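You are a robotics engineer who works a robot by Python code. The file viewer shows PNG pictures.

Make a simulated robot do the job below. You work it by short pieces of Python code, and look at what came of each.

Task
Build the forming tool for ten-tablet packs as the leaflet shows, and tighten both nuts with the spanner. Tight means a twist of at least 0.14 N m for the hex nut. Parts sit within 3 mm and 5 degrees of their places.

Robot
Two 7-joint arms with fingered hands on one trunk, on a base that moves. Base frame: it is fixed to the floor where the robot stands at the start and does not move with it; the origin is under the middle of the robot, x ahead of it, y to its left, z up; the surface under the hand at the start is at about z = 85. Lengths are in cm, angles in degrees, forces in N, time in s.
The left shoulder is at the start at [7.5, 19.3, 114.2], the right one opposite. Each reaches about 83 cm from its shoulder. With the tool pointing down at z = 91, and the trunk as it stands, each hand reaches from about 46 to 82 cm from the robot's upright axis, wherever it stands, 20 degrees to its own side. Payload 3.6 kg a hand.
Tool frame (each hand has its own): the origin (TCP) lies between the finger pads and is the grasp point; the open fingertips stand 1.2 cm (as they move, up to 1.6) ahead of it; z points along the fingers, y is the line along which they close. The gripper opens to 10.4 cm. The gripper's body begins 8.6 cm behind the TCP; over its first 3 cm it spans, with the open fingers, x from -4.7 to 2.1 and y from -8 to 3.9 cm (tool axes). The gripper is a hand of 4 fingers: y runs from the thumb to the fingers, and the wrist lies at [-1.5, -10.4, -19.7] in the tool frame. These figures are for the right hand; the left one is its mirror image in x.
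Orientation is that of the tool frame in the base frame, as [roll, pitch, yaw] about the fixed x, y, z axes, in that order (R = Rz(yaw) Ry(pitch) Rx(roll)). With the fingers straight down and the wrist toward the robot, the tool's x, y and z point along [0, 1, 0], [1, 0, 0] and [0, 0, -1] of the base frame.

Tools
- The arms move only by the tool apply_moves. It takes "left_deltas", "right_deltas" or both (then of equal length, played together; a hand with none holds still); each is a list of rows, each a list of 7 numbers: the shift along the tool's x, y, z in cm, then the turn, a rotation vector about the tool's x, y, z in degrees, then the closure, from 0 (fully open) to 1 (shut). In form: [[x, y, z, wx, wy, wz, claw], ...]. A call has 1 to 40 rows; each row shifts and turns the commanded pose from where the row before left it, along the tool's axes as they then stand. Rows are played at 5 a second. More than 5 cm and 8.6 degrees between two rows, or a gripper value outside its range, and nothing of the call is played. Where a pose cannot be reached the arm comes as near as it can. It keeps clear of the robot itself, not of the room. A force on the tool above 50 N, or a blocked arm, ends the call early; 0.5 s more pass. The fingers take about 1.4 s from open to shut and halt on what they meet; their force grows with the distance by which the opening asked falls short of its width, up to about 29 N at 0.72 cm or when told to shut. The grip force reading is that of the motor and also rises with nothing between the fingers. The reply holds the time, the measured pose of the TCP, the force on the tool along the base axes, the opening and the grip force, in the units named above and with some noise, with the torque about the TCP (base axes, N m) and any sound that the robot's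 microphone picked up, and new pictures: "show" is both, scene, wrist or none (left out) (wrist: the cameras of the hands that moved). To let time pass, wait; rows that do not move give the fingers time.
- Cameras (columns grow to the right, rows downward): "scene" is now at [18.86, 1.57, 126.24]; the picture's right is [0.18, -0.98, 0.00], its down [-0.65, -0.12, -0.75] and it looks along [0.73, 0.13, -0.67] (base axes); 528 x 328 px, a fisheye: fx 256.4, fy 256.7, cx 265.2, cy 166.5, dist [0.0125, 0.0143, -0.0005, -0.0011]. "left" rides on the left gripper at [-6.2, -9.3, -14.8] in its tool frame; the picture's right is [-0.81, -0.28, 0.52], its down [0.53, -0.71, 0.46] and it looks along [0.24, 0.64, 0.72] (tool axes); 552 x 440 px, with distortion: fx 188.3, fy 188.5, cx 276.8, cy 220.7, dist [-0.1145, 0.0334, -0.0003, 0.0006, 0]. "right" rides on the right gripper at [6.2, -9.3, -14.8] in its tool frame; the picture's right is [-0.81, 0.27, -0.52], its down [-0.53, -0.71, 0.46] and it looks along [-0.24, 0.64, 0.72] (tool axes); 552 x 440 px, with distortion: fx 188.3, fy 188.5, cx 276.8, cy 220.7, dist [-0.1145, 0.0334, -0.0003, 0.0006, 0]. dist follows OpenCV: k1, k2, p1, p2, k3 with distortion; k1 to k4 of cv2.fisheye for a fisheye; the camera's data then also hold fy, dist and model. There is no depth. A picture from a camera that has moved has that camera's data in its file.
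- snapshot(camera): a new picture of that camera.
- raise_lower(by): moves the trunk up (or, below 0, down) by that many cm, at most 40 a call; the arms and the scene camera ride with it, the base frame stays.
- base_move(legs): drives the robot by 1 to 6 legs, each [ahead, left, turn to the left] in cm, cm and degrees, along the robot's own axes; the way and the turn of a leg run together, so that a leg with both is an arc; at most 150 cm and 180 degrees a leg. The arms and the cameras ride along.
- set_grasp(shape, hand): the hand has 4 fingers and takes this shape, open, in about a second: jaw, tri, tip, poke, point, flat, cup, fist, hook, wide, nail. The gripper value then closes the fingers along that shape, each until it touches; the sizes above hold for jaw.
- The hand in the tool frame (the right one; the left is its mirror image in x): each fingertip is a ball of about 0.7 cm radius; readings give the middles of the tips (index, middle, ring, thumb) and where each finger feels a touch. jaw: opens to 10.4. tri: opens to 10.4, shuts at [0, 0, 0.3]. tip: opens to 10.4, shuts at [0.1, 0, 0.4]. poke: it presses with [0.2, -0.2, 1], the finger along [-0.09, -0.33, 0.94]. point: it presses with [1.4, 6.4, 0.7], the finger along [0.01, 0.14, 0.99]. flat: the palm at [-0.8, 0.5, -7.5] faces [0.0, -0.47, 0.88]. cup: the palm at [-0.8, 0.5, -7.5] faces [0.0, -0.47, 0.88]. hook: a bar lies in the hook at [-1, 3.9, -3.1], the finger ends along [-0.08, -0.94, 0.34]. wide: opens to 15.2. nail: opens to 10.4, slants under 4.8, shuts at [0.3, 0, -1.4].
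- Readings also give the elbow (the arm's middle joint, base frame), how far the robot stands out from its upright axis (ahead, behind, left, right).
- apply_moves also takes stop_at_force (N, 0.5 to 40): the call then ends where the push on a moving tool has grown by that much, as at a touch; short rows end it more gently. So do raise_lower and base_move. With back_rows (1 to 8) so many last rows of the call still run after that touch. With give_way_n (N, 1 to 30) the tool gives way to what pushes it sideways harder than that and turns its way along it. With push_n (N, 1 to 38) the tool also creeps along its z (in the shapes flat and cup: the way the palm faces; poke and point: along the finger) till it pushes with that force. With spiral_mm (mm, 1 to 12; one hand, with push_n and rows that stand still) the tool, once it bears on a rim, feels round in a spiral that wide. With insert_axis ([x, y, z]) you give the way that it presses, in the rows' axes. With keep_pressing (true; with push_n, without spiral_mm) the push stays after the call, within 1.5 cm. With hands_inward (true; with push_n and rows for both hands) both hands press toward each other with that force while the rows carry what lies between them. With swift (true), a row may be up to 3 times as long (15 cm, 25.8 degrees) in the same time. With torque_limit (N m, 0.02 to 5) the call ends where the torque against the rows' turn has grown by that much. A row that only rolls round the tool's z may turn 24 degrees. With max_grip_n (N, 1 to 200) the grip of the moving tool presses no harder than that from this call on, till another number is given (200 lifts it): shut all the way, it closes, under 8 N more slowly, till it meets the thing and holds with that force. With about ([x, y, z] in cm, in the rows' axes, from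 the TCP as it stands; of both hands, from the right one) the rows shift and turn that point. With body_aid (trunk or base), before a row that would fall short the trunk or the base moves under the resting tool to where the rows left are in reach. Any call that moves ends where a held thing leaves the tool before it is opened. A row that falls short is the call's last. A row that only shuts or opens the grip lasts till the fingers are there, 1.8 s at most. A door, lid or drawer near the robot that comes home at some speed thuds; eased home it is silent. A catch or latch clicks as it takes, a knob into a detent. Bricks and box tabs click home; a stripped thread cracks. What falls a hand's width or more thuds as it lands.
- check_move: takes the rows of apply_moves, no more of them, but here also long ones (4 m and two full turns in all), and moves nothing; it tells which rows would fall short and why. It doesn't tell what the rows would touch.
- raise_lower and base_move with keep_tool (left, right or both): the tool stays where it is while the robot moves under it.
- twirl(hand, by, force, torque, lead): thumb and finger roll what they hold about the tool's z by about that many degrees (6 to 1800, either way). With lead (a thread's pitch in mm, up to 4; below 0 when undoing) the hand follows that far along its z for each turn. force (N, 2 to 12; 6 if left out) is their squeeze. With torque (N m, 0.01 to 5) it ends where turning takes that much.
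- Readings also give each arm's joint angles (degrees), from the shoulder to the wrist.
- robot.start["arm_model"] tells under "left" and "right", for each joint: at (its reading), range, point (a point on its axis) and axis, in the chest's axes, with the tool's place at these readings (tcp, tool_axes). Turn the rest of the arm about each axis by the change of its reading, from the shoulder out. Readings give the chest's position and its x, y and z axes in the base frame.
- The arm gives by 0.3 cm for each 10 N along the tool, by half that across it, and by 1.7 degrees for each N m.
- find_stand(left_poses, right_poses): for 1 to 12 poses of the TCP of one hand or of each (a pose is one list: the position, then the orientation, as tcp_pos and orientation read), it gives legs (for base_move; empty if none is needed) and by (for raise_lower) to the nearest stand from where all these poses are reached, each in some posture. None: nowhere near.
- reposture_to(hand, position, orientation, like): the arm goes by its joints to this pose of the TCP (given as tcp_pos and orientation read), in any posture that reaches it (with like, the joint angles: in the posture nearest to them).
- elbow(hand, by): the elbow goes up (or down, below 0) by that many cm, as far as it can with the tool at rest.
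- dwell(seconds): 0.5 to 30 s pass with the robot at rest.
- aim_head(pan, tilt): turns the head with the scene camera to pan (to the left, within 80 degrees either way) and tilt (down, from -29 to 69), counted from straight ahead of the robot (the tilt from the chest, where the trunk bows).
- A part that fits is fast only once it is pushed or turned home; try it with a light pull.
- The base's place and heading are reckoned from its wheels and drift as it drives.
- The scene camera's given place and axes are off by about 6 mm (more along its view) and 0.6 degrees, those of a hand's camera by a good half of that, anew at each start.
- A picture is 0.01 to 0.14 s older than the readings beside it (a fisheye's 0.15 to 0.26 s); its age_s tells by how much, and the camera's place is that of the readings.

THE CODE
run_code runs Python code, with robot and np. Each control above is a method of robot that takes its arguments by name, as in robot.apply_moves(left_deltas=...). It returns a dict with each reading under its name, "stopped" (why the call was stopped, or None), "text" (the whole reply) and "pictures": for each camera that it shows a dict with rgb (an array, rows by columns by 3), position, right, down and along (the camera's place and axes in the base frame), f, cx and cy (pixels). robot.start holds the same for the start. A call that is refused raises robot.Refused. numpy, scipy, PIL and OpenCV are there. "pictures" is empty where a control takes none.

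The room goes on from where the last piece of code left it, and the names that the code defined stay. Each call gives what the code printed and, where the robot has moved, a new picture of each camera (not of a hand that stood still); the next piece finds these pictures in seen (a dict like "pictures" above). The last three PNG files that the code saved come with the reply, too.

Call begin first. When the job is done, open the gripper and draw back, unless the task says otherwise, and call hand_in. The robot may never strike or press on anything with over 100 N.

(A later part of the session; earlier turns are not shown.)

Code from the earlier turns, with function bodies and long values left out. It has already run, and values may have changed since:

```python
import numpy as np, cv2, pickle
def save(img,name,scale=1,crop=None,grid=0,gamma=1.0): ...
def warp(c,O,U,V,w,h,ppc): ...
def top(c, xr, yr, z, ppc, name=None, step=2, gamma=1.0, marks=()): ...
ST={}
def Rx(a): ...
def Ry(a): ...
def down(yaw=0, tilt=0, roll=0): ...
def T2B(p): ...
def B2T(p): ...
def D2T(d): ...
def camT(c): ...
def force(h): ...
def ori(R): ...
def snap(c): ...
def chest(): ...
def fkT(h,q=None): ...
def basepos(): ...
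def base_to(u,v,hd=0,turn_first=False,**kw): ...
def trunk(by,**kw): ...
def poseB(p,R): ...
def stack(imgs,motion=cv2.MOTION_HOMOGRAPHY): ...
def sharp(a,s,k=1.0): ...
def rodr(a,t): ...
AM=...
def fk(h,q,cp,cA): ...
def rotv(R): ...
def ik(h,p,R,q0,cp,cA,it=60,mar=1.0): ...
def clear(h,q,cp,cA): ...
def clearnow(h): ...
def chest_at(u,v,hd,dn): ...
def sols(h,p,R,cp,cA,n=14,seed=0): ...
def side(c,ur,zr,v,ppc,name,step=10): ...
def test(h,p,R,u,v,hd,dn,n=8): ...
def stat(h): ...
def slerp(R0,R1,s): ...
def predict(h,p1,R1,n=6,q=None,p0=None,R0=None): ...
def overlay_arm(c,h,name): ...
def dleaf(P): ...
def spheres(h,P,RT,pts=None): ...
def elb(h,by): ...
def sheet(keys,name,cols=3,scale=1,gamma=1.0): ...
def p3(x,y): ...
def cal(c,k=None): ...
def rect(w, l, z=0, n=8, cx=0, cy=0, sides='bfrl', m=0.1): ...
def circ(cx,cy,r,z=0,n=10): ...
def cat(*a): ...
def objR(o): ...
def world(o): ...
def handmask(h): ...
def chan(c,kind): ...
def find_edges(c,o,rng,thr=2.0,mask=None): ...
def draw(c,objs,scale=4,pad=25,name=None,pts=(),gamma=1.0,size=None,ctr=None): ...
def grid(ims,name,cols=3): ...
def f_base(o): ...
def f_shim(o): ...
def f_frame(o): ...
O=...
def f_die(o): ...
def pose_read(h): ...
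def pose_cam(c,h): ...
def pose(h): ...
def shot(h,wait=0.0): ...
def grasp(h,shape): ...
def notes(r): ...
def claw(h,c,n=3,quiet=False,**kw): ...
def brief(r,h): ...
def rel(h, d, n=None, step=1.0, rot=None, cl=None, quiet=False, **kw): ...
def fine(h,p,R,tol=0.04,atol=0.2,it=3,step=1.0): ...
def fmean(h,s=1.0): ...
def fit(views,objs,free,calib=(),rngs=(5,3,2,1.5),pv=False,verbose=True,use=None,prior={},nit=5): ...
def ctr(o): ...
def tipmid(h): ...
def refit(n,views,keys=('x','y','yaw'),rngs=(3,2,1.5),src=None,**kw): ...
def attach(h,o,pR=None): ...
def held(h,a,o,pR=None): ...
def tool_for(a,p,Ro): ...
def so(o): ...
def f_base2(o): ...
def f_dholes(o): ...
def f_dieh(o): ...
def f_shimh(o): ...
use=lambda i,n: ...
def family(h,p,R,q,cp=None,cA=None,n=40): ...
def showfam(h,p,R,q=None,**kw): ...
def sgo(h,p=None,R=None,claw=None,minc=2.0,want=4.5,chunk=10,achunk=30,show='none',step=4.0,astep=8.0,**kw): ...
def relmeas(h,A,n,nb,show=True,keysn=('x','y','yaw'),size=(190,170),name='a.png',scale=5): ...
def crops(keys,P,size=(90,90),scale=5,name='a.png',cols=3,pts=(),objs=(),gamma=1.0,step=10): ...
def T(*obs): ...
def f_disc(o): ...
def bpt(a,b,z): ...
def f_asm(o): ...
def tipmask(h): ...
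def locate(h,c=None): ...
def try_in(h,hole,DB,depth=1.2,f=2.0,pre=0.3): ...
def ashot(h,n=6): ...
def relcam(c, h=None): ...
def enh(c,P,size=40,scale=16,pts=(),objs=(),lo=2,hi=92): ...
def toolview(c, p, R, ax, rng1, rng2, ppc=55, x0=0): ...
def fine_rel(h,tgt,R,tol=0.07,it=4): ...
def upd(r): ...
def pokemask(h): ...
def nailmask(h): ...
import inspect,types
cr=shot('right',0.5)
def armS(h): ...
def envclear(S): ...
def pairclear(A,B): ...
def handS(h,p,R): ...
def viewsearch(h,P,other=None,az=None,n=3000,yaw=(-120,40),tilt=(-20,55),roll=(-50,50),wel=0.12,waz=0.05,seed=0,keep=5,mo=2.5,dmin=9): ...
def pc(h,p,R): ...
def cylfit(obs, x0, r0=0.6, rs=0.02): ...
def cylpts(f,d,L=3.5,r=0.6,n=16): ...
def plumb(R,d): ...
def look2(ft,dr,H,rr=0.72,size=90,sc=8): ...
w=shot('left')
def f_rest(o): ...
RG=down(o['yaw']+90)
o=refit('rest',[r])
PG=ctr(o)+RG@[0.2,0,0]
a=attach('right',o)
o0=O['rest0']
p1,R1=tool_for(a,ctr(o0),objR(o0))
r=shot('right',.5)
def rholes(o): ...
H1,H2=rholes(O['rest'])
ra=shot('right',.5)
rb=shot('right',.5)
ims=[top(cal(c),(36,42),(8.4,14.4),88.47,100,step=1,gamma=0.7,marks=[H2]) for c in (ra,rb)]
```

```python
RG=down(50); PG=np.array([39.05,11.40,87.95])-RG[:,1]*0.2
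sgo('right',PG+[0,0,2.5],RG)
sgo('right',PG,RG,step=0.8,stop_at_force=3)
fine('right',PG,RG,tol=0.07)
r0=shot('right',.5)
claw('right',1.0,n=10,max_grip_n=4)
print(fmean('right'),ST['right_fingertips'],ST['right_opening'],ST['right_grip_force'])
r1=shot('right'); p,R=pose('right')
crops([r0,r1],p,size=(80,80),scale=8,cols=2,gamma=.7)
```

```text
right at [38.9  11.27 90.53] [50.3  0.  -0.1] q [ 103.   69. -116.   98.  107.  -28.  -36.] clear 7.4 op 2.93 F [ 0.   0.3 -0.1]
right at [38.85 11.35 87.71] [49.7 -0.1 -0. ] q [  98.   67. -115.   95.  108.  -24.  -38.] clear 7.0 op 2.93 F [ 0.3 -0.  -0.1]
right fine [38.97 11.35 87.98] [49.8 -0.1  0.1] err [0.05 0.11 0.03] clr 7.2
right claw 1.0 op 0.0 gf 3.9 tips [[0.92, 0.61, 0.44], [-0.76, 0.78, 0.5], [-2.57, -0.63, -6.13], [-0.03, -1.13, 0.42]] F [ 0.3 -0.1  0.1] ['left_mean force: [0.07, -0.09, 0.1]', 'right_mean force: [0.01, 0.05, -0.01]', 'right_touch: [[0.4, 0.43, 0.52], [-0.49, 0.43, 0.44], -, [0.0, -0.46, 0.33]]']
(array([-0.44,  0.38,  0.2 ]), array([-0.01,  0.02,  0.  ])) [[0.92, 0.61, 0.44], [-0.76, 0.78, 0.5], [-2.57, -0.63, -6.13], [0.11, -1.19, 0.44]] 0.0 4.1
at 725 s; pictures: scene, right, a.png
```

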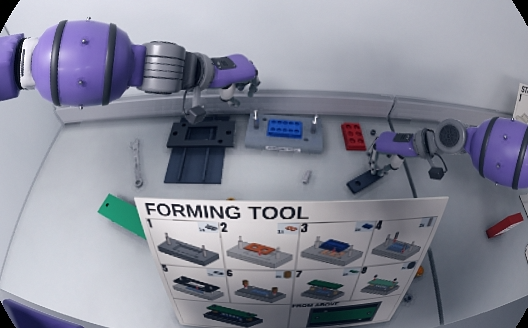

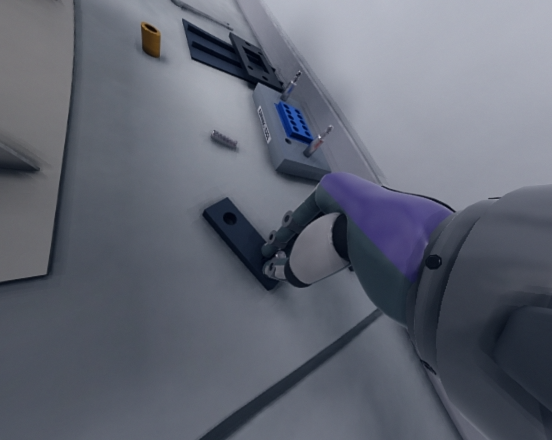

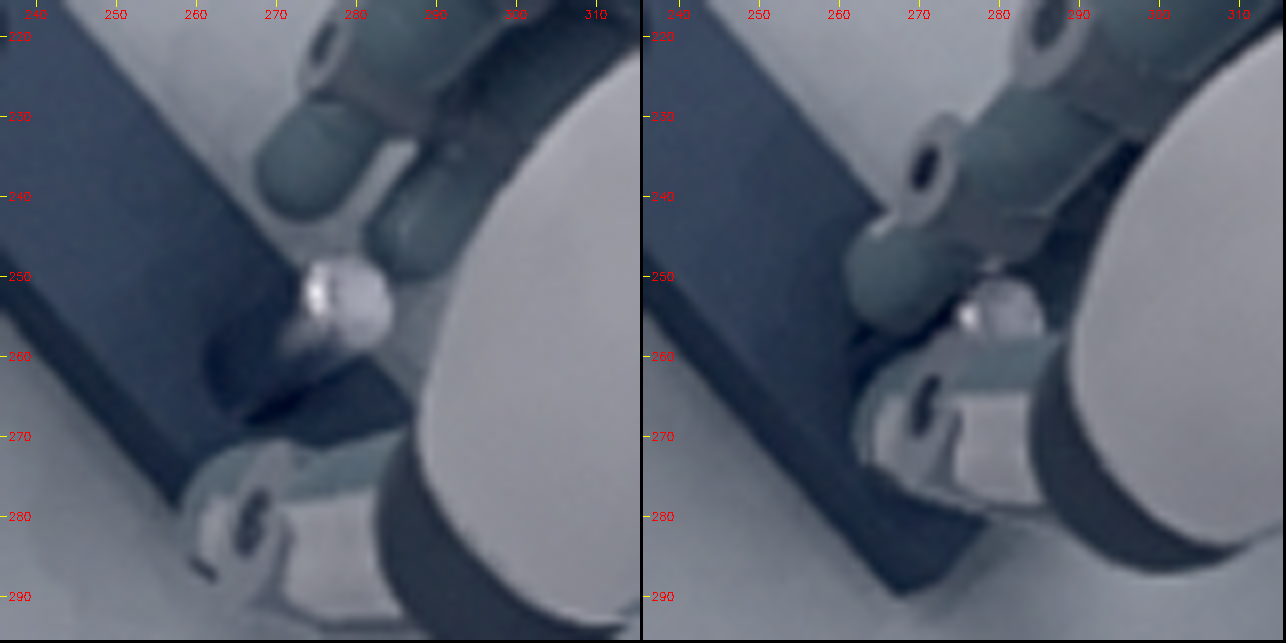

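```python
r_=rel('right',[0,0,3.0],step=0.4,stop_at_force=4)
sgo('right',[44,17,96],down(40),step=2,astep=5); print(notes(robot.dwell(seconds=.5)),ST['right_fingertips'])
hole=bpt(3.1,5.7,88.0); hole2=bpt(-3.1,-5.7,88.0); print(hole,hole2)
def armS_at(h,p,R):
    cp,cA=chest(); q,e=ik(h,np.asarray(p,float),R,np.array(ST[h+'_joint angles']),cp,cA); P,RT,pts,axs=fk(h,q,cp,cA)
    print('ik',q.round(),round(e,2),round(clear(h,q,cp,cA),1)); return np.vstack([spheres(h,P,RT,pts),np.r_[P,2.]])
S=armS_at('right',hole+[0,0,3],down(15))
vs=viewsearch('left',hole+[0,0,1],other=S,n=12000,keep=6,wel=0.2)
S=armS_at('right',hole2+[0,0,3],down(95))
vs2=viewsearch('left',hole2+[0,0,1],other=S,n=12000,keep=6,wel=0.2)
```

```text
t 726.7 right p [39.04 11.19 91.03] ytr [50.2  0.3  0.2] F [ 0.4 -0.5 -0.5] T [-0.01  0.01  0.02] op 0.0 gf 4.1 clr 7.8  ['right_touch: [[0.47, 0.41, 0.53], [-0.5, 0.54, 0.52], -, [0.13, -0.43, 0.41]]']
right at [44.03 16.86 96.2 ] [39.8 -0.2  0.1] q [ 113.   60. -118.  100.   88.  -30.    2.] clear 10.5 op 0.0 F [ 0.1  0.1 -0.3]
['left_mean force: [-0.01, 0.25, 0.07]', 'right_mean force: [-0.25, -0.23, -0.04]', 'right_touch: [[0.46, 0.4, 0.46], [-0.52, 0.45, 0.55], -, [0.08, -0.49, 0.47]]'] [[0.92, 0.6, 0.52], [-0.76, 0.78, 0.5], [-2.46, -0.48, -6.31], [0.11, -1.19, 0.44]]
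[55.39 39.68 88.  ] [48.15 28.91 88.  ]
ik [ 101.   11. -113.   64.   60.  -41.   60.] 0.03 5.6
sc 23.4 p [57.4 54.9 96. ] o [-49.  47.  47.] L 21.2 el 11 az -39 clr 7.0 pair 7.6 [ 67.  41. -84.  83. -64. -42. 101.]
sc 23.8 p [57.6 52.5 93.2] o [-9. 46.  3.] L 19.2 el 23 az -29 clr 5.5 pair 7.1 [ 66.  37. -79.  83. -42. -41. 108.]
sc 24.0 p [57.2 51.3 95.8] o [-56.  39.  47.] L 21.1 el 14 az -36 clr 6.8 pair 3.5 [ 71.  40. -86.  86. -55. -33.  90.]
sc 24.5 p [55.4 52.9 93.8] o [-24.  50.  17.] L 21.6 el 15 az -29 clr 5.3 pair 7.0 [ 64.  40. -81.  87. -54. -42. 108.]
sc 25.0 p [52.3 55.2 93.4] o [-13.  24.  36.] L 20.1 el 25 az -15 clr 4.0 pair 2.7 [  89.   31. -106.   95.   -2.  -79.   76.]
sc 25.5 p [57.4 50.9 95. ] o [-34.  45.  19.] L 21.1 el 22 az -33 clr 7.0 pair 4.7 [ 66.  39. -76.  84. -49. -27. 100.]
ik [  95.   27. -101.   53.  130.  -61.  -83.] 0.0 4.2
sc 25.8 p [55.9 41.8 95.3] o [-61.  34.  36.] L 21.4 el 22 az -59 clr 5.4 pair 4.3 [ 75.  33. -86.  85. -33. -21.  72.]
sc 26.7 p [55.6 41.6 98.1] o [-64.  35.  43.] L 21.8 el 25 az -57 clr 5.0 pair 4.7 [ 76.  35. -86.  90. -38. -26.  73.]
sc 28.4 p [56.3 41.9 97.3] o [-63.  20.  42.] L 22.2 el 31 az -59 clr 6.9 pair 3.9 [  94.   31. -105.   89.   -9.  -31.   57.]
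sc 29.7 p [55.3 43.9 97.4] o [-72.  19.  49.] L 25.0 el 24 az -62 clr 7.2 pair 4.6 [  91.   37. -103.   92.  -21.  -25.   56.]
sc 29.8 p [55.6 44.1 97.1] o [-70.  34.  39.] L 25.6 el 21 az -66 clr 7.5 pair 6.2 [ 71.  38. -76.  85. -38.  -5.  69.]
sc 29.9 p [58.9 42.3 95.6] o [-87.  15.  46.] L 25.4 el 23 az -78 clr 9.0 pair 4.8 [  91.   29. -101.   70.   -8.    5.   40.]
at 729 s; pictures: scene, right
```

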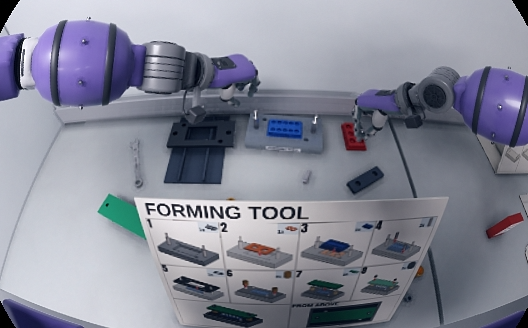

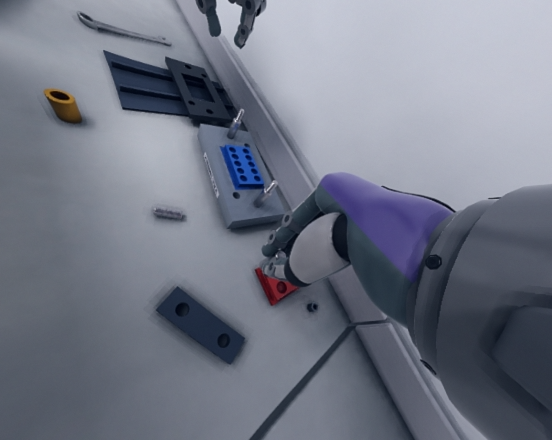

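```python
S=armS_at('right',hole+[0,0,3],down(15))
vs=viewsearch('left',hole+[0,0,1],other=S,n=25000,keep=8,wel=0.15,az=-85,waz=0.25,yaw=(-140,-30),roll=(-30,60),mo=3)
```

```text
ik [ 101.   11. -113.   64.   60.  -41.   60.] 0.03 5.6
sc 32.1 p [59.7 52.2 98.3] o [-81.  55.  48.] L 23.6 el 12 az -58 clr 3.8 pair 6.7 [ 50.  17. -14.  54. -49.  46.  47.]
sc 32.6 p [59.5 53.6 95.4] o [-67.  31.  57.] L 22.1 el 11 az -49 clr 8.9 pair 4.8 [ 67.  39. -75.  77. -75. -18.  94.]
sc 33.1 p [ 57.6  48.9 100.6] o [-100.   52.   53.] L 24.5 el 16 az -60 clr 6.1 pair 4.3 [ 59.  24. -34.  49. -32.  55.  42.]
sc 34.3 p [57.1 50.4 96.1] o [-56.  54.  44.] L 20.2 el 10 az -35 clr 5.9 pair 4.0 [ 61.  37. -74.  78. -88. -34. 122.]
sc 34.3 p [57.5 55.6 94.7] o [-44.  35.  50.] L 20.6 el 12 az -37 clr 6.5 pair 7.1 [ 77.  39. -95.  86. -42. -49.  82.]
sc 34.5 p [ 58.7  48.9 100.1] o [-95.  38.  46.] L 25.9 el 22 az -64 clr 9.1 pair 3.5 [ 76.  33. -70.  53. -12.  44.  39.]
sc 34.6 p [57.7 55.8 94.2] o [-39.  40.  40.] L 20.8 el 14 az -38 clr 7.1 pair 8.2 [ 73.  40. -90.  85. -44. -43.  90.]
sc 34.7 p [55.1 48.7 99.3] o [-96.  52.  57.] L 24.5 el 11 az -51 clr 5.2 pair 3.0 [ 45.  19. -17.  64. -48.  50.  46.]
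at 729 s; pictures: none, as the robot has not moved
```

```python
PM=np.array([46,22,99.])
S=np.vstack([armS_at('right',PM,down(y)) for y in (10,55,100)])
vs=viewsearch('left',PM-[0,0,2],other=S,n=15000,keep=5,wel=0.25,mo=2.5)
```

```text
ik [ 129.   43. -135.  108.   54.  -39.   77.] 0.0 11.2
ik [ 113.   51. -114.   92.  108.  -36.  -24.] 0.0 12.0
ik [ 108.   39. -109.   65.  137.  -68.  -87.] 0.0 10.2
sc 20.8 p [58.1 31.9 97.9] o [-66.  34.  30.] L 17.8 el 12 az -74 clr 4.0 pair 3.2 [ 82.  20. -88.  71. -17. -11.  63.]
sc 21.1 p [55.1 33.7 94.8] o [-38.  22.  15.] L 15.4 el 23 az -58 clr 5.4 pair 2.9 [  93.   17. -103.   80.   12.  -40.   68.]
sc 21.8 p [53.2 33.5 92.2] o [-49.  30.   6.] L 19.8 el 8 az -64 clr 5.2 pair 3.8 [ 83.  24. -95.  77.   1. -13.  68.]
sc 22.5 p [55.1 34.4 93.2] o [-30.  33.  -9.] L 19.2 el 13 az -69 clr 4.8 pair 6.6 [ 77.  24. -85.  75.  -1. -14.  78.]
sc 22.6 p [56.9 30.8 96.6] o [-46.  36.   2.] L 17.6 el 20 az -72 clr 3.8 pair 3.9 [ 84.  19. -89.  68.   4.  -7.  68.]
at 729 s; pictures: none, as the robot has not moved
```

```python
sgo('right',[46,20,100],down(55),step=2,astep=5)
print(pc('left',[54.5,35,97.0],down(-42,26,18)))
sgo('left',[53.5,37,100],down(-42,26,18))
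sgo('left',[54.5,35,97.0],down(-42,26,18),step=1.5,stop_at_force=4)
W=[]
for y in (95,55,10):
    assert pc('right',[46,22,100],down(y))[0]>1.5
    sgo('right',[46,22,100],down(y),step=2,astep=6)
    w=shot('left',0.6); W.append((w,pose('right')))
print(ST['right_fingertips'])
ft=np.array([0,0,3.0]); dr=np.array([0,0,1.])
crops([w for w,_ in W],np.array([46,22,98.3]),size=(70,70),scale=9,cols=3,gamma=.8)
```

```text
right at [45.84 20.11 99.76] [55.2 -0.2  0. ] q [ 112.   54. -111.   92.  110.  -39.  -27.] clear 12.6 op 0.0 F [-0.5  0.8 -0.8]
(5.6, 3.1, 5.5, np.float64(0.01))
left at [ 53.49  37.09 100.14] [-41.9  25.7  18.2] q [ 101.   27. -106.   94.    9.  -40.   72.] clear 7.3 op 1.98 F [0.4 0.8 0. ]
left at [54.49 34.91 96.83] [-42.4  25.8  18.2] q [  96.   22. -105.   87.    5.  -38.   72.] clear 6.2 op 1.98 F [-0.6 -0.9 -0.3]
right at [45.93 22.03 99.92] [94.5 -0.2 -0.2] q [103.  42. -97.  69. 127. -68. -77.] clear 9.8 op 0.0 F [ 1.  -0.7 -0.3]
right at [ 45.88  22.09 100.05] [54.7 -0.1 -0. ] q [ 114.   52. -113.   93.  107.  -37.  -22.] clear 12.4 op 0.0 F [-0.4  1.2 -1. ]
right at [ 46.03  22.   100.  ] [10.3  0.3 -0.4] q [ 120.   49. -120.  108.   55.  -48.   67.] clear 10.2 op 0.0 F [ 0.1  0.3 -0.6]
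[[0.92, 0.6, 0.52], [-0.76, 0.78, 0.5], [-2.46, -0.48, -6.31], [0.1, -1.05, 0.29]]
at 742 s; pictures: scene, right, left, a.png
```

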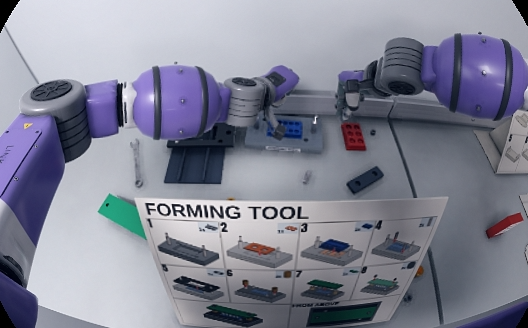

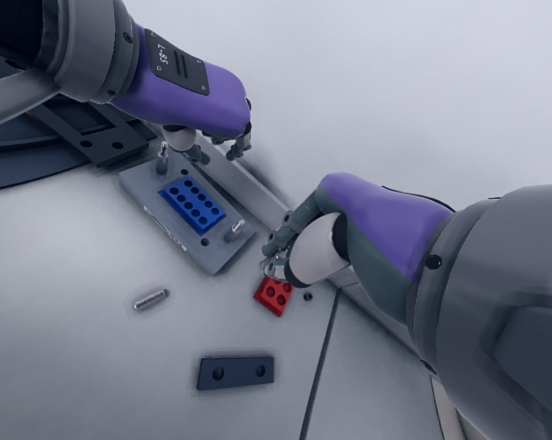

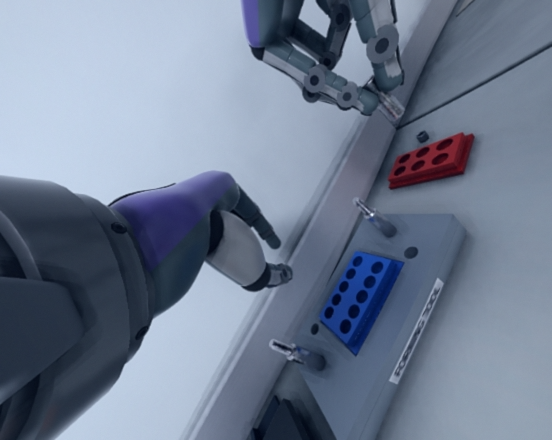

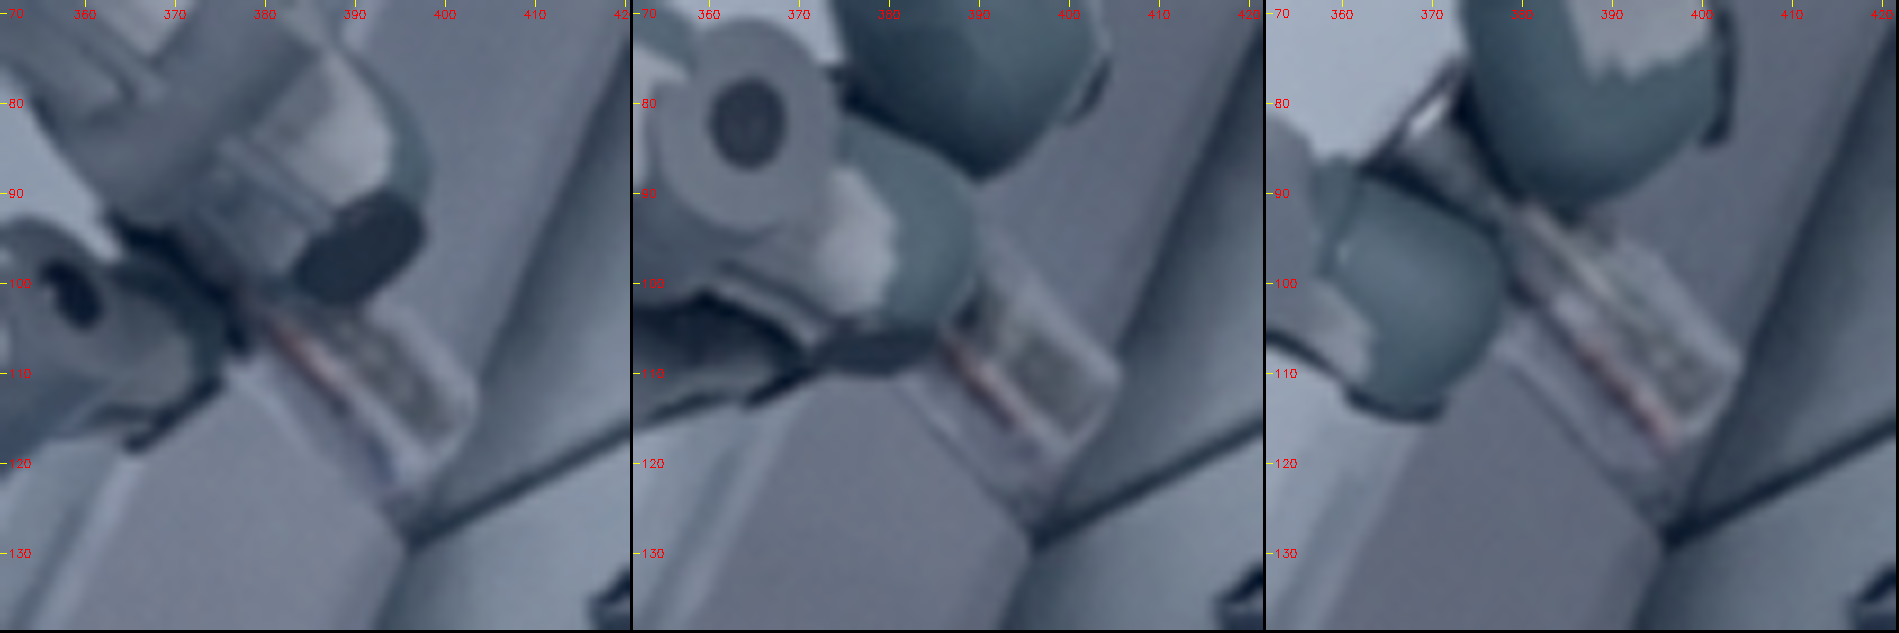

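```python
W=[]
for y in (10,95):
    assert pc('right',[48,21,103.0],down(y))[0]>1.5
    sgo('right',[48,21,103.0],down(y),step=2,astep=6)
    w=ashot('left',6); W.append((w,pose('right')))
ims=[enh(w,p+R@[0,0,1.6],size=50,scale=18,pts=[p+R@q for q in cylpts(ft,dr,r=.57)]) for w,(p,R) in W]
grid(ims,'a.png',2)
```

```text
right at [ 48.04  20.9  102.89] [ 9.9 -0.1  0.2] q [ 123.   49. -118.  104.   63.  -48.   60.] clear 12.8 op 0.0 F [0.1 0.3 0.2]
right at [ 47.99  20.9  102.93] [95.  -0.1  0.1] q [107.  39. -97.  61. 130. -74. -80.] clear 10.1 op 0.0 F [-1.1  0.7 -0.7]
Traceback (most recent call last):
  File "code129", line 7, in <module>
    grid(ims,'a.png',2)
    ~~~~^^^^^^^^^^^^^^^
AttributeError: 'dict' object has no attribute 'shape'
at 748 s; pictures: scene, right
```

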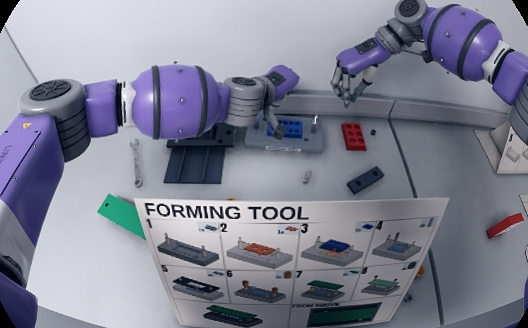

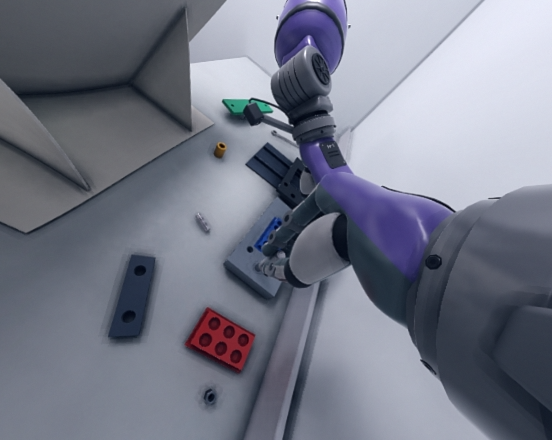

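```python
src='''
def rview(c,P,up=(0,0,1),w=4.,zr=(-4,1.5),ppc=110,lines=(-.57,.57),hl=(),lo=1,hi=99):
    c=cal(c); P=np.asarray(P,float); up=np.asarray(up,float); d=P-c['position']; s=np.cross(d,up); s/=np.linalg.norm(s)
    img=warp(c,P-s*w/2+up*zr[1],s,-up,w,zr[1]-zr[0],ppc).astype(np.float32)
    a,b=np.percentile(img,[lo,hi]); img=np.ascontiguousarray(np.clip((img-a)/(b-a)*255,0,255).astype(np.uint8))
    for x in lines:
        X=int((x+w/2)*ppc)
        for Y in range(0,img.shape[0],14): cv2.line(img,(X,Y),(X,Y+3),(255,255,0),1)
    for z in hl:
        Y=int((zr[1]-z)*ppc)
        for X in range(0,img.shape[1],14): cv2.line(img,(X,Y),(X+3,Y),(0,255,0),1)
    for z in np.arange(np.ceil(zr[0]),zr[1],1):
        Y=int((zr[1]-z)*ppc); cv2.line(img,(0,Y),(8,Y),(255,0,0),1); cv2.putText(img,'%g'%z,(10,Y+4),0,.45,(255,0,0),1)
    for x in np.arange(np.ceil(-w/2),w/2,1):
        X=int((x+w/2)*ppc); cv2.line(img,(X,0),(X,8),(255,0,0),1); cv2.putText(img,'%g'%x,(X-5,22),0,.45,(255,0,0),1)
    print('picture right =',s.round(2),'elev %.0f'%np.degrees(np.arcsin(-(d@up)/np.linalg.norm(d))),'dist %.1f'%np.linalg.norm(d))
    return img
'''
open('lib13.py','w').write(src); exec(src)
grid([rview(w,p,-R[:,2],ppc=150) for w,(p,R) in W],'a.png',2)
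```

```text
picture right = [-0.82 -0.57 -0.  ] elev 2 dist 19.0
picture right = [-0.82 -0.57  0.  ] elev 2 dist 18.9
at 748 s; pictures: a.png
```

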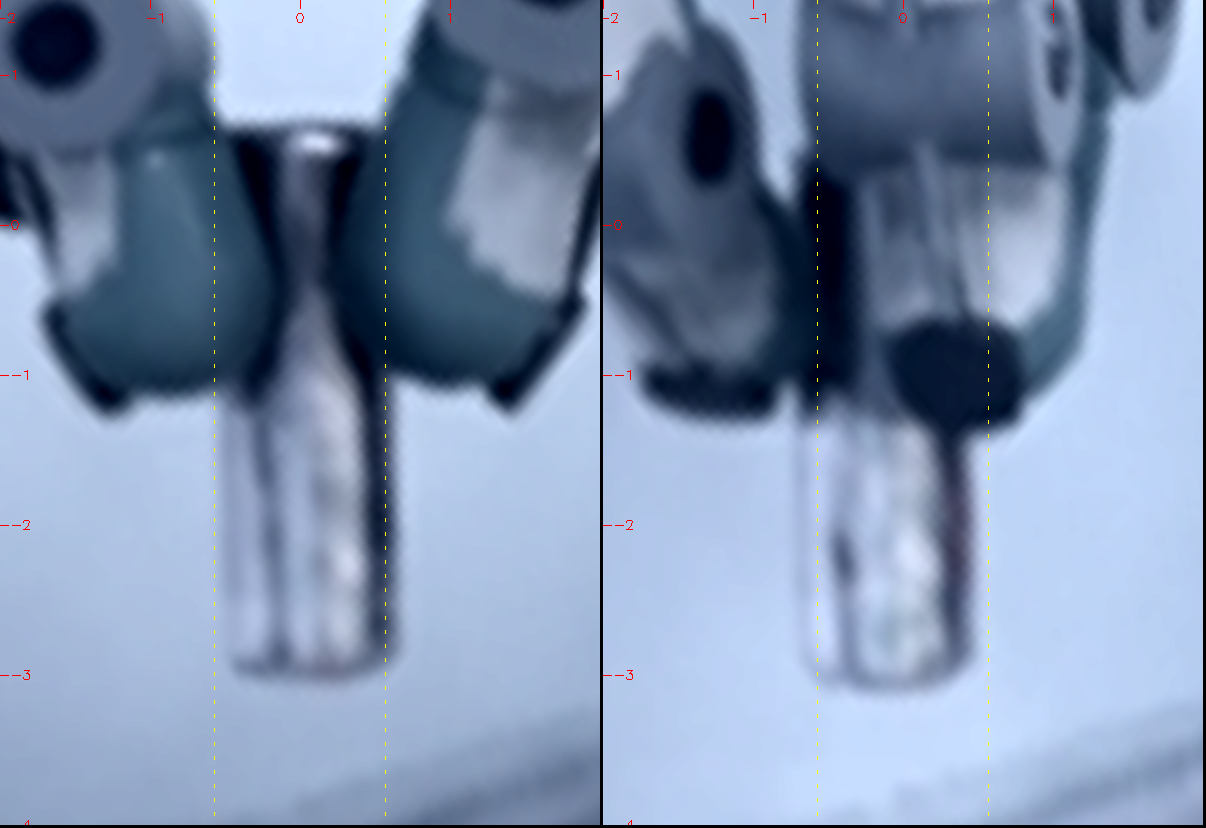

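```python
ft=np.array([0,0,3.05])
S=np.vstack([armS_at('right',hole+[0,0,z],down(15)) for z in (2,4,8)])
vs=viewsearch('left',hole+[0,0,1],other=S,n=30000,keep=8,wel=0.15,az=-5,waz=0.25,yaw=(-70,40),roll=(-10,65),mo=2.5)
r=ashot('right',6); p,R=pose('right')
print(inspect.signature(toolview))
c=cal(r); img=warp(c,p+R@[1.5,1.5,-0.6],-R[:,0],-R[:,1],3,3,250); 
for rr in (0.5,0.6): cv2.circle(img,(375,375),int(rr*250),(255,255,0),1)
save(img,'a.png',gamma=0.7)
```

```text
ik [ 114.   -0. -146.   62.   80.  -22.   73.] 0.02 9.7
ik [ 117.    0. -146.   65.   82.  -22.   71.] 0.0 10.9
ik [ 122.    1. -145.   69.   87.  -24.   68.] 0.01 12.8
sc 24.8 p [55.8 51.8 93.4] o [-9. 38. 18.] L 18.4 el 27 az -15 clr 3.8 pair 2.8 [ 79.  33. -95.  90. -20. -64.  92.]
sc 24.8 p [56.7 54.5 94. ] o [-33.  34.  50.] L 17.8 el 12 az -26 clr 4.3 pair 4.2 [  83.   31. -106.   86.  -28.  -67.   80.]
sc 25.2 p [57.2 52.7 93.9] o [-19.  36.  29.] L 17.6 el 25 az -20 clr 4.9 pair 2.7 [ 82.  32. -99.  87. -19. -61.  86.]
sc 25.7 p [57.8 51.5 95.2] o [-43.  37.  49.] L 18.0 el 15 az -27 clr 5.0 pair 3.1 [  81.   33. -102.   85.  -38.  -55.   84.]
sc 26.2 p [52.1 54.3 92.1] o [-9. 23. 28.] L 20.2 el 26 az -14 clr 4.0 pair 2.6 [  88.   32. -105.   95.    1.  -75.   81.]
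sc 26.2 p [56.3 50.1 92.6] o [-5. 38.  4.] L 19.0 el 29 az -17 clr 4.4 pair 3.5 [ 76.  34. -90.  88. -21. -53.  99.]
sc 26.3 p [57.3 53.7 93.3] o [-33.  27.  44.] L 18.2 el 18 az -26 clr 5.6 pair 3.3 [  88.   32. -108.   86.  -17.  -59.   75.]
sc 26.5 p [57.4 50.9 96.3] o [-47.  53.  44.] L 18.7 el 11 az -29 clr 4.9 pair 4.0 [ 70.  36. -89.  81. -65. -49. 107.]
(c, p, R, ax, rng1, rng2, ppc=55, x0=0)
at 748 s; pictures: a.png
```

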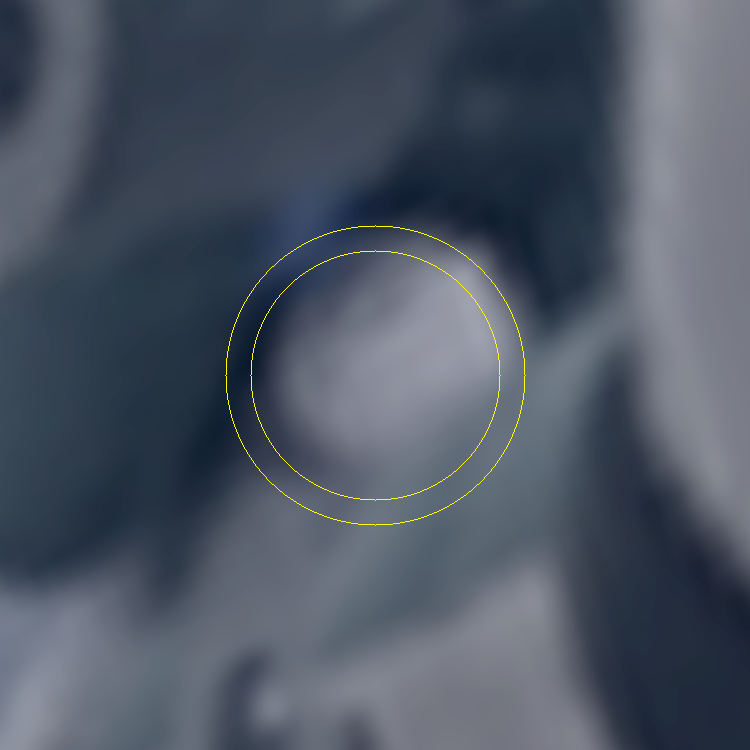

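```python
ft=np.array([-0.08,0.03,3.05])
sgo('left',[53,37,101.5],down(-42,26,18))
sgo('left',[54,54,100],down(-20,34,18))
sgo('left',[55.3,53.5,94.6],down(-9,38,18),step=1.5,stop_at_force=4)
RI=down(15)
sgo('right',[50,26,101],RI,step=2,astep=6)
print(pc('right',hole+[0,0,10],RI),pc('right',hole+[0,0,3],RI))
sgo('right',hole+[0,0,10.5],RI,step=2,astep=6,stop_at_force=5)
sgo('right',hole+[0,0,1.0]-RI@ft,RI,step=1,stop_at_force=3)
print(notes(robot.dwell(seconds=.5)))
r=ashot('right',3); w=ashot('left',3)
print(locate('right',r))
```

```text
left at [ 53.    36.84 101.37] [-41.7  26.3  17.8] q [ 102.   28. -106.   97.   10.  -42.   71.] clear 7.5 op 1.98 F [ 0.3 -0.4 -0.6]
left at [ 54.24  54.08 100.05] [-20.1  33.9  17.9] q [  92.   46. -101.  103.   -8.  -52.   85.] clear 7.6 op 1.98 F [-0.1  0.2 -0.6]
left at [55.19 53.42 94.48] [-8.8 38.2 18. ] q [  83.   36. -100.   93.  -18.  -66.   94.] clear 4.5 op 1.98 F [-0.2  0.3  0.1]
right at [ 49.87  25.91 101.26] [15.   0.2 -0.4] q [ 121.   39. -120.   97.   64.  -43.   60.] clear 13.0 op 0.0 F [-0.7  0.3 -0.7]
(7.6, -0.2, 9.8, np.float64(0.01)) (4.0, -2.1, 6.6, np.float64(0.0))
right at [55.43 40.   98.27] [15.1 -0.3  0.2] q [ 111.   13. -116.   70.   70.  -44.   58.] clear 9.8 op 0.0 F [ 0.3 -0.4  0.3]
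right at [55.26 39.54 92.2 ] [14.8  0.1  0. ] q [ 106.   11. -118.   66.   64.  -39.   63.] clear 7.1 op 0.0 F [-0.6  0.9 -0.2]
['left_mean force: [-0.19, -0.2, 0.14]', 'right_mean force: [-0.11, -0.4, -0.44]', 'right_touch: [[0.43, 0.41, 0.5], [-0.46, 0.49, 0.52], -, [0.09, -0.52, 0.38]]']
n 60 med|res| 0.11 asm x=51.75(0.01) y=34.11(0.01)
[-0.02 -0.18  0.  ]
at 768 s; pictures: scene, right, left
```

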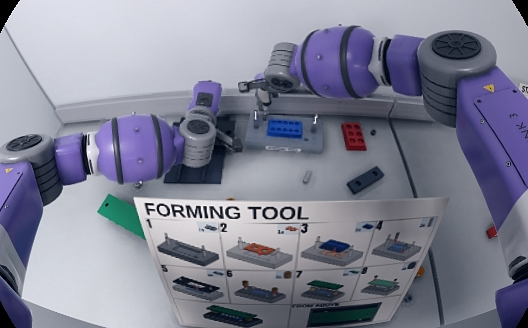

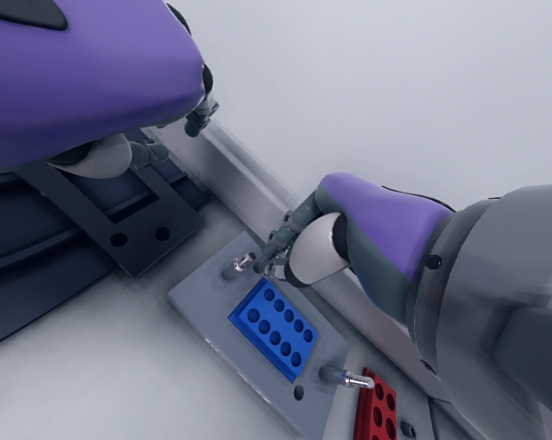

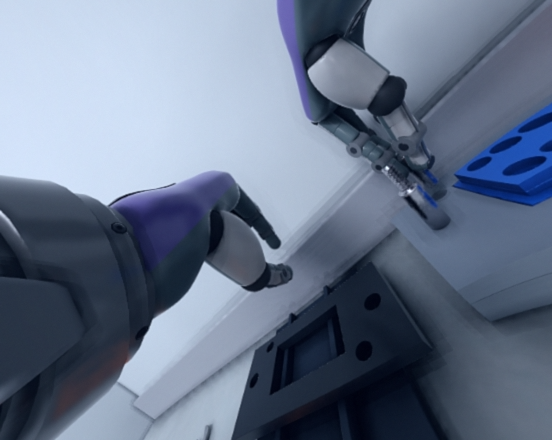

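```python
print(fine_rel('right',hole+[0,0,0.35]-RI@ft,RI,tol=0.06))
def sideh(H,n=3,name='a.png',zr=(-1.5,4.5),extra=()):
    w=ashot('left',n); im=rview(w,H,w=5,zr=zr,ppc=120,lines=(-.6,.6),hl=(0,),lo=1,hi=97)
    grid([im]+list(extra),name,1+len(extra)); return w
w=sideh(hole)
```

```text
fine_rel left over [-0.04  0.04 -0.06] ang 0.29 its 1
[-0.04  0.04 -0.06]
picture right = [-0.32 -0.95  0.  ] elev 30 dist 20.3
at 770 s; pictures: scene, right, a.png
```

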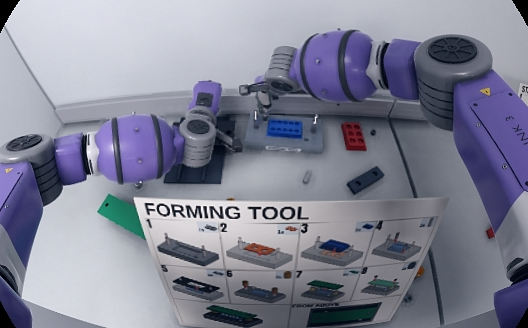

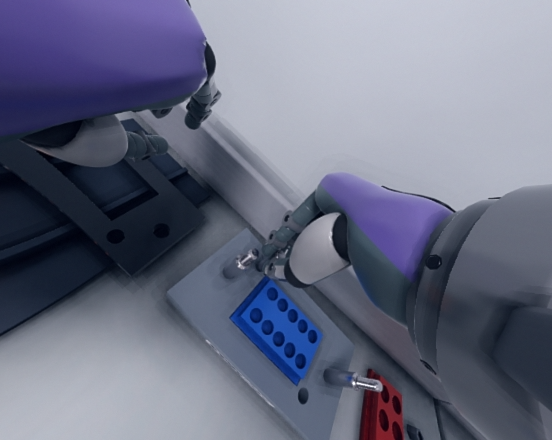

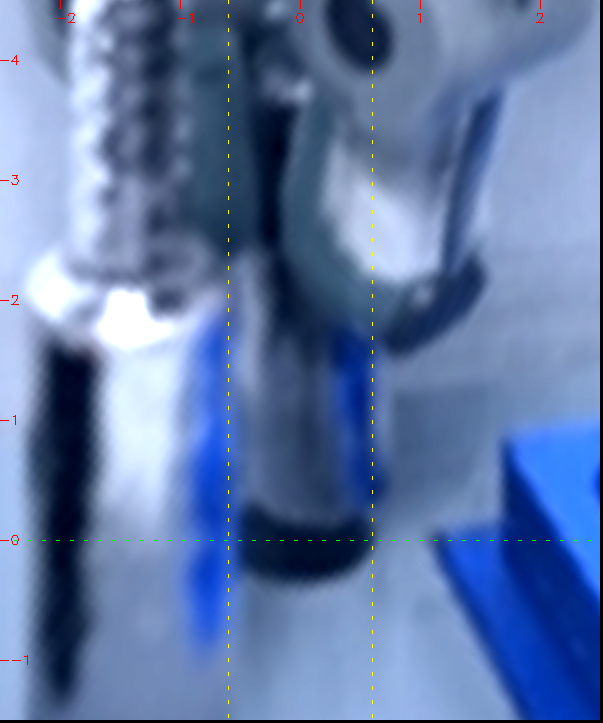

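```python
f0=fmean('right')[0]; z0=pose('right')[0][2]
r_=rel('right',[0.02,0.05,-1.45],step=0.1,stop_at_force=2.5)
print('dz',pose('right')[0][2]-z0,fmean('right')[0]-f0,ST['right_fingertips'])
w=sideh(hole)
```

```text
t 774.2 right p [55.3  39.63 89.84] ytr [14.7  0.   0.1] F [-0.3 -0.2  0.3] T [-0.01  0.05  0.01] op 0.04 gf 4.1 clr 5.7  ['right_touch: [[0.43, 0.33, 0.39], [-0.45, 0.31, 0.37], -, [-0.05, -0.55, 0.24]]']
dz -1.621412946153427 [-0.44  0.38  0.1 ] [[0.94, 0.6, 0.48], [-0.91, 0.86, 0.39], [-2.46, -0.48, -6.31], [0.1, -1.05, 0.29]]
picture right = [-0.32 -0.95  0.  ] elev 30 dist 20.3
at 775 s; pictures: scene, right, a.png
```

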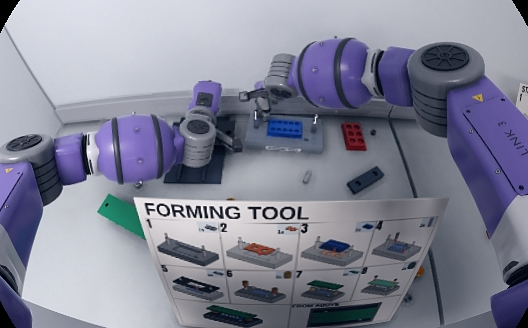

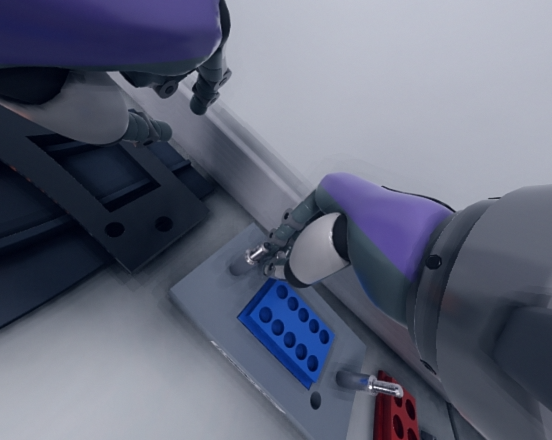

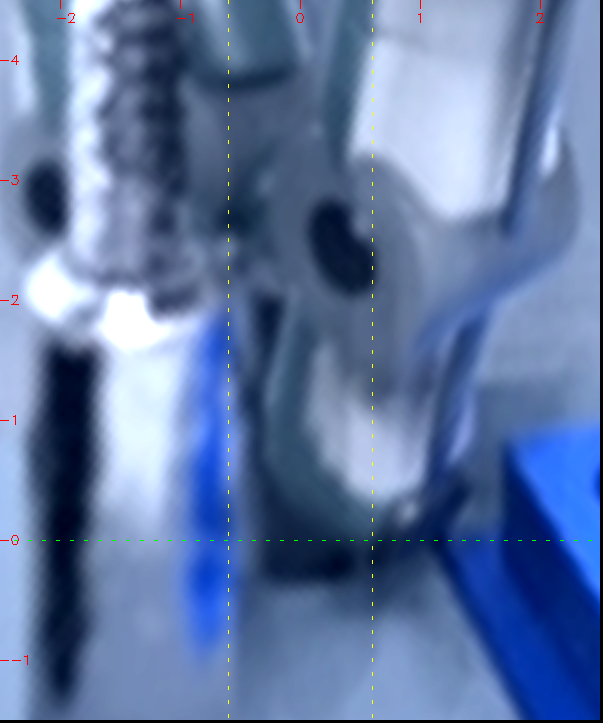

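```python
r_=rel('right',[0,0,-0.25],step=0.1,stop_at_force=2.5)
r_=claw('right',0.8,n=5)
r_=rel('right',[0,0,3.5],step=0.7,stop_at_force=4)
r=shot('right',.5)
w=sideh(hole,extra=[draw(r,[],scale=6,pts=[hole],size=(120,120))])
```

```text
t 776.5 right p [55.33 39.6  89.84] ytr [14.7  0.1  0.1] F [0.7 0.5 1. ] T [-0.   -0.02 -0.02] op 0.0 gf 4.2 clr 5.7 STOP: stopped in row 3 (right hand): the force on the tool changed by as much as was asked; the commanded pose now lies on the row's line, as far along as the tool got ['right_touch: [[0.51, 0.28, 0.5], [-0.54, 0.42, 0.42], -, [0.0, -0.51, 0.27]]', "stopped in row 3 (right hand): the force on the tool changed by as much as was asked; the commanded pose now lies on the row's line, as far along as the tool got"]
right claw 0.8 op 2.09 gf 0.1 tips [[0.94, 1.81, 0.43], [-0.97, 1.86, 0.43], [-2.52, -0.66, -5.54], [0.05, -1.98, 0.26]] F [-0.4 -0.3  0. ] ['left_mean force: [-0.01, 0.03, 0.09]', 'right_mean force: [0.25, 0.06, 0.13]']
t 780.2 right p [55.31 39.61 93.17] ytr [14.8  0.1 -0. ] F [-0.1  1.3 -0.1] T [ 0.02  0.01 -0.02] op 2.09 gf 0.2 clr 7.3  []
picture right = [-0.32 -0.95  0.  ] elev 30 dist 20.3
at 781 s; pictures: scene, right, a.png
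```

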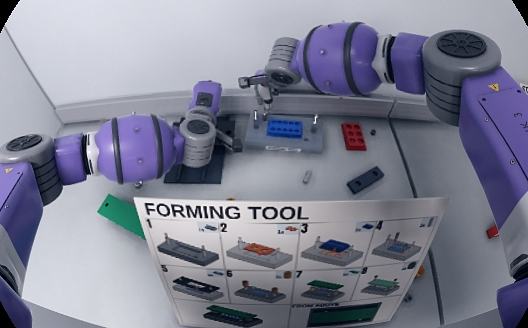

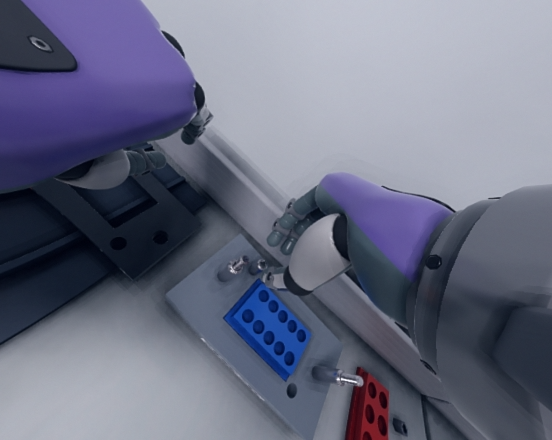

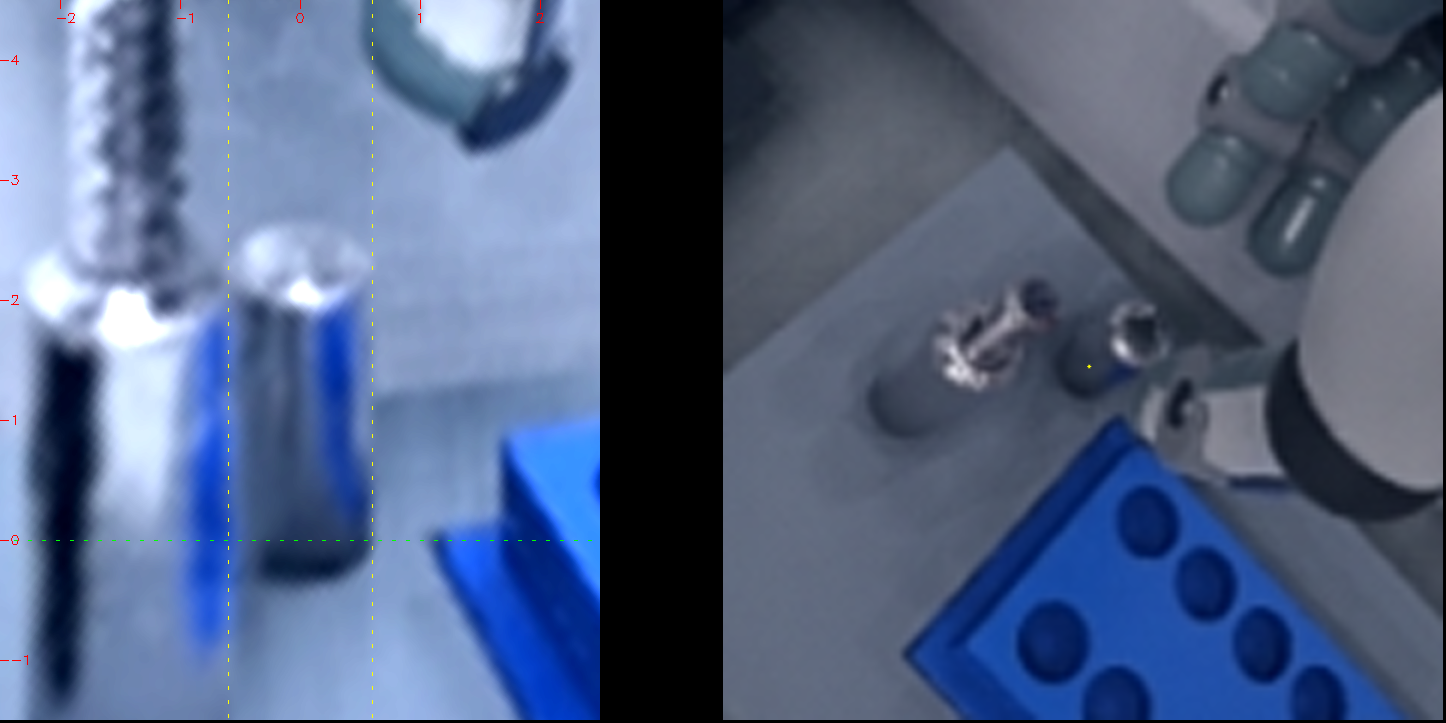

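```python
sgo('right',pose('right')[0]+[0,0,7],RI,step=2)
sgo('right',[45,26,99],down(50))
sgo('left',[53,54,100],down(-20,30,18))
grasp('right','nail'); claw('right',0.78,n=4)
sgo('right',[41.5,26,90],down(65)); ra=shot('right',.5)
sgo('right',[41,27.5,88],down(65)); rb=shot('right',.5)
grid([top(cal(c),(35,42),(25.5,32.5),85.6,100,step=1) for c in (ra,rb)],'a.png',2)
cp,cA=chest(); q0=np.array(ST['right_joint angles'])
for yw in (50,70,90,110):
    for rl in (-45,-62):
        R=down(yw,0,rl); p=H2+[0,0,2.6]-R@[0.28,0,-1.25]
        q,e=ik('right',p,R,q0,cp,cA); P,RT,pts,axs=fk('right',q,cp,cA); S=spheres('right',P,RT,pts)
        print(yw,rl,q.round(),round(e,2),round(clear('right',q,cp,cA),1),'low',(S[:,2]-S[:,3]).round(1)[-9:])
print(AM['right']['rg'])
```

```text
right at [ 55.38  39.7  100.42] [15.3 -0.2  0.2] q [ 114.   14. -114.   71.   72.  -46.   56.] clear 10.3 op 2.09 F [-0.3 -0.6  0.7]
right at [44.91 26.11 99.1 ] [50.1 -0.1  0.6] q [ 116.   48. -116.   99.   94.  -33.   -1.] clear 10.8 op 2.09 F [ 0.3  0.9 -0.1]
left at [ 52.91  53.78 100.06] [-19.9  30.1  17.7] q [  94.   47. -101.  106.   -1.  -54.   80.] clear 7.2 op 1.98 F [ 0.8  0.4 -0.4]
right claw 0.78 op 2.29 gf 0.0 tips [[0.19, 1.79, -1.38], [-0.86, -0.35, -4.67], [-2.52, -0.71, -5.51], [0.26, -1.89, -1.55]] F [0.7 0.  0.4] ['left_mean force: [0.15, -0.01, 0.12]', 'right_mean force: [0.22, 0.24, -0.05]']
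right at [41.59 25.87 89.77] [65.1 -0.1 -0.4] q [ 100.   48. -112.   94.  102.  -29.  -30.] clear 6.5 op 2.3 F [-0.5 -0.4  0.6]
right at [40.75 27.39 88.32] [65.   0.   0.3] q [ 100.   45. -115.   94.  101.  -25.  -27.] clear 5.7 op 2.3 F [-0.3  0.4 -0.1]
50 -45 [  82.   68. -110.  117.  -13.  -45.   44.] 0.01 -1.2 low [100.5  98.7  98.7  95.7  92.2  90.3  92.1  88.9  87.8]
50 -62 [  78.   63. -115.  116.  -33.  -62.   47.] 0.0 -4.6 low [96.6 94.7 94.6 92.7 90.2 89.2 87.8 88.3 87.7]
70 -45 [ 65.  74. -88. 111.  -9. -16.  23.] 0.0 3.8 low [100.4  98.7  98.7  95.7  92.2  90.3  92.1  88.9  87.8]
70 -62 [ 52.  72. -82. 112. -53. -29.  48.] 0.0 1.7 low [96.5 94.6 94.6 92.7 90.2 89.2 87.8 88.3 87.7]
90 -45 [ 113.   66. -146.  101.   58.   16.  -42.] 0.0 8.6 low [101.1  98.7  98.7  95.7  92.2  90.3  92.1  88.9  87.8]
90 -62 [ 30.  71. -51. 101.  14.  12. -30.] 0.0 6.5 low [96.3 94.6 94.6 92.7 90.2 89.2 87.8 88.3 87.7]
110 -45 [  69.   70.  -84.   88.  149.  -38. -156.] 0.0 10.2 low [100.4  98.7  98.7  95.7  92.2  90.3  92.1  88.9  87.8]
110 -62 [ 32.  66. -43.  87. -29.  41.   3.] 0.01 8.8 low [96.1 94.7 94.6 92.7 90.2 89.2 87.8 88.3 87.7]
[[ -66.  170.]
 [ -23.  147.]
 [-147.  147.]
 [   2.  144.]
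 [-164.  164.]
 [-115.  115.]
 [-172.  172.]]
at 791 s; pictures: scene, right, left, a.png
```

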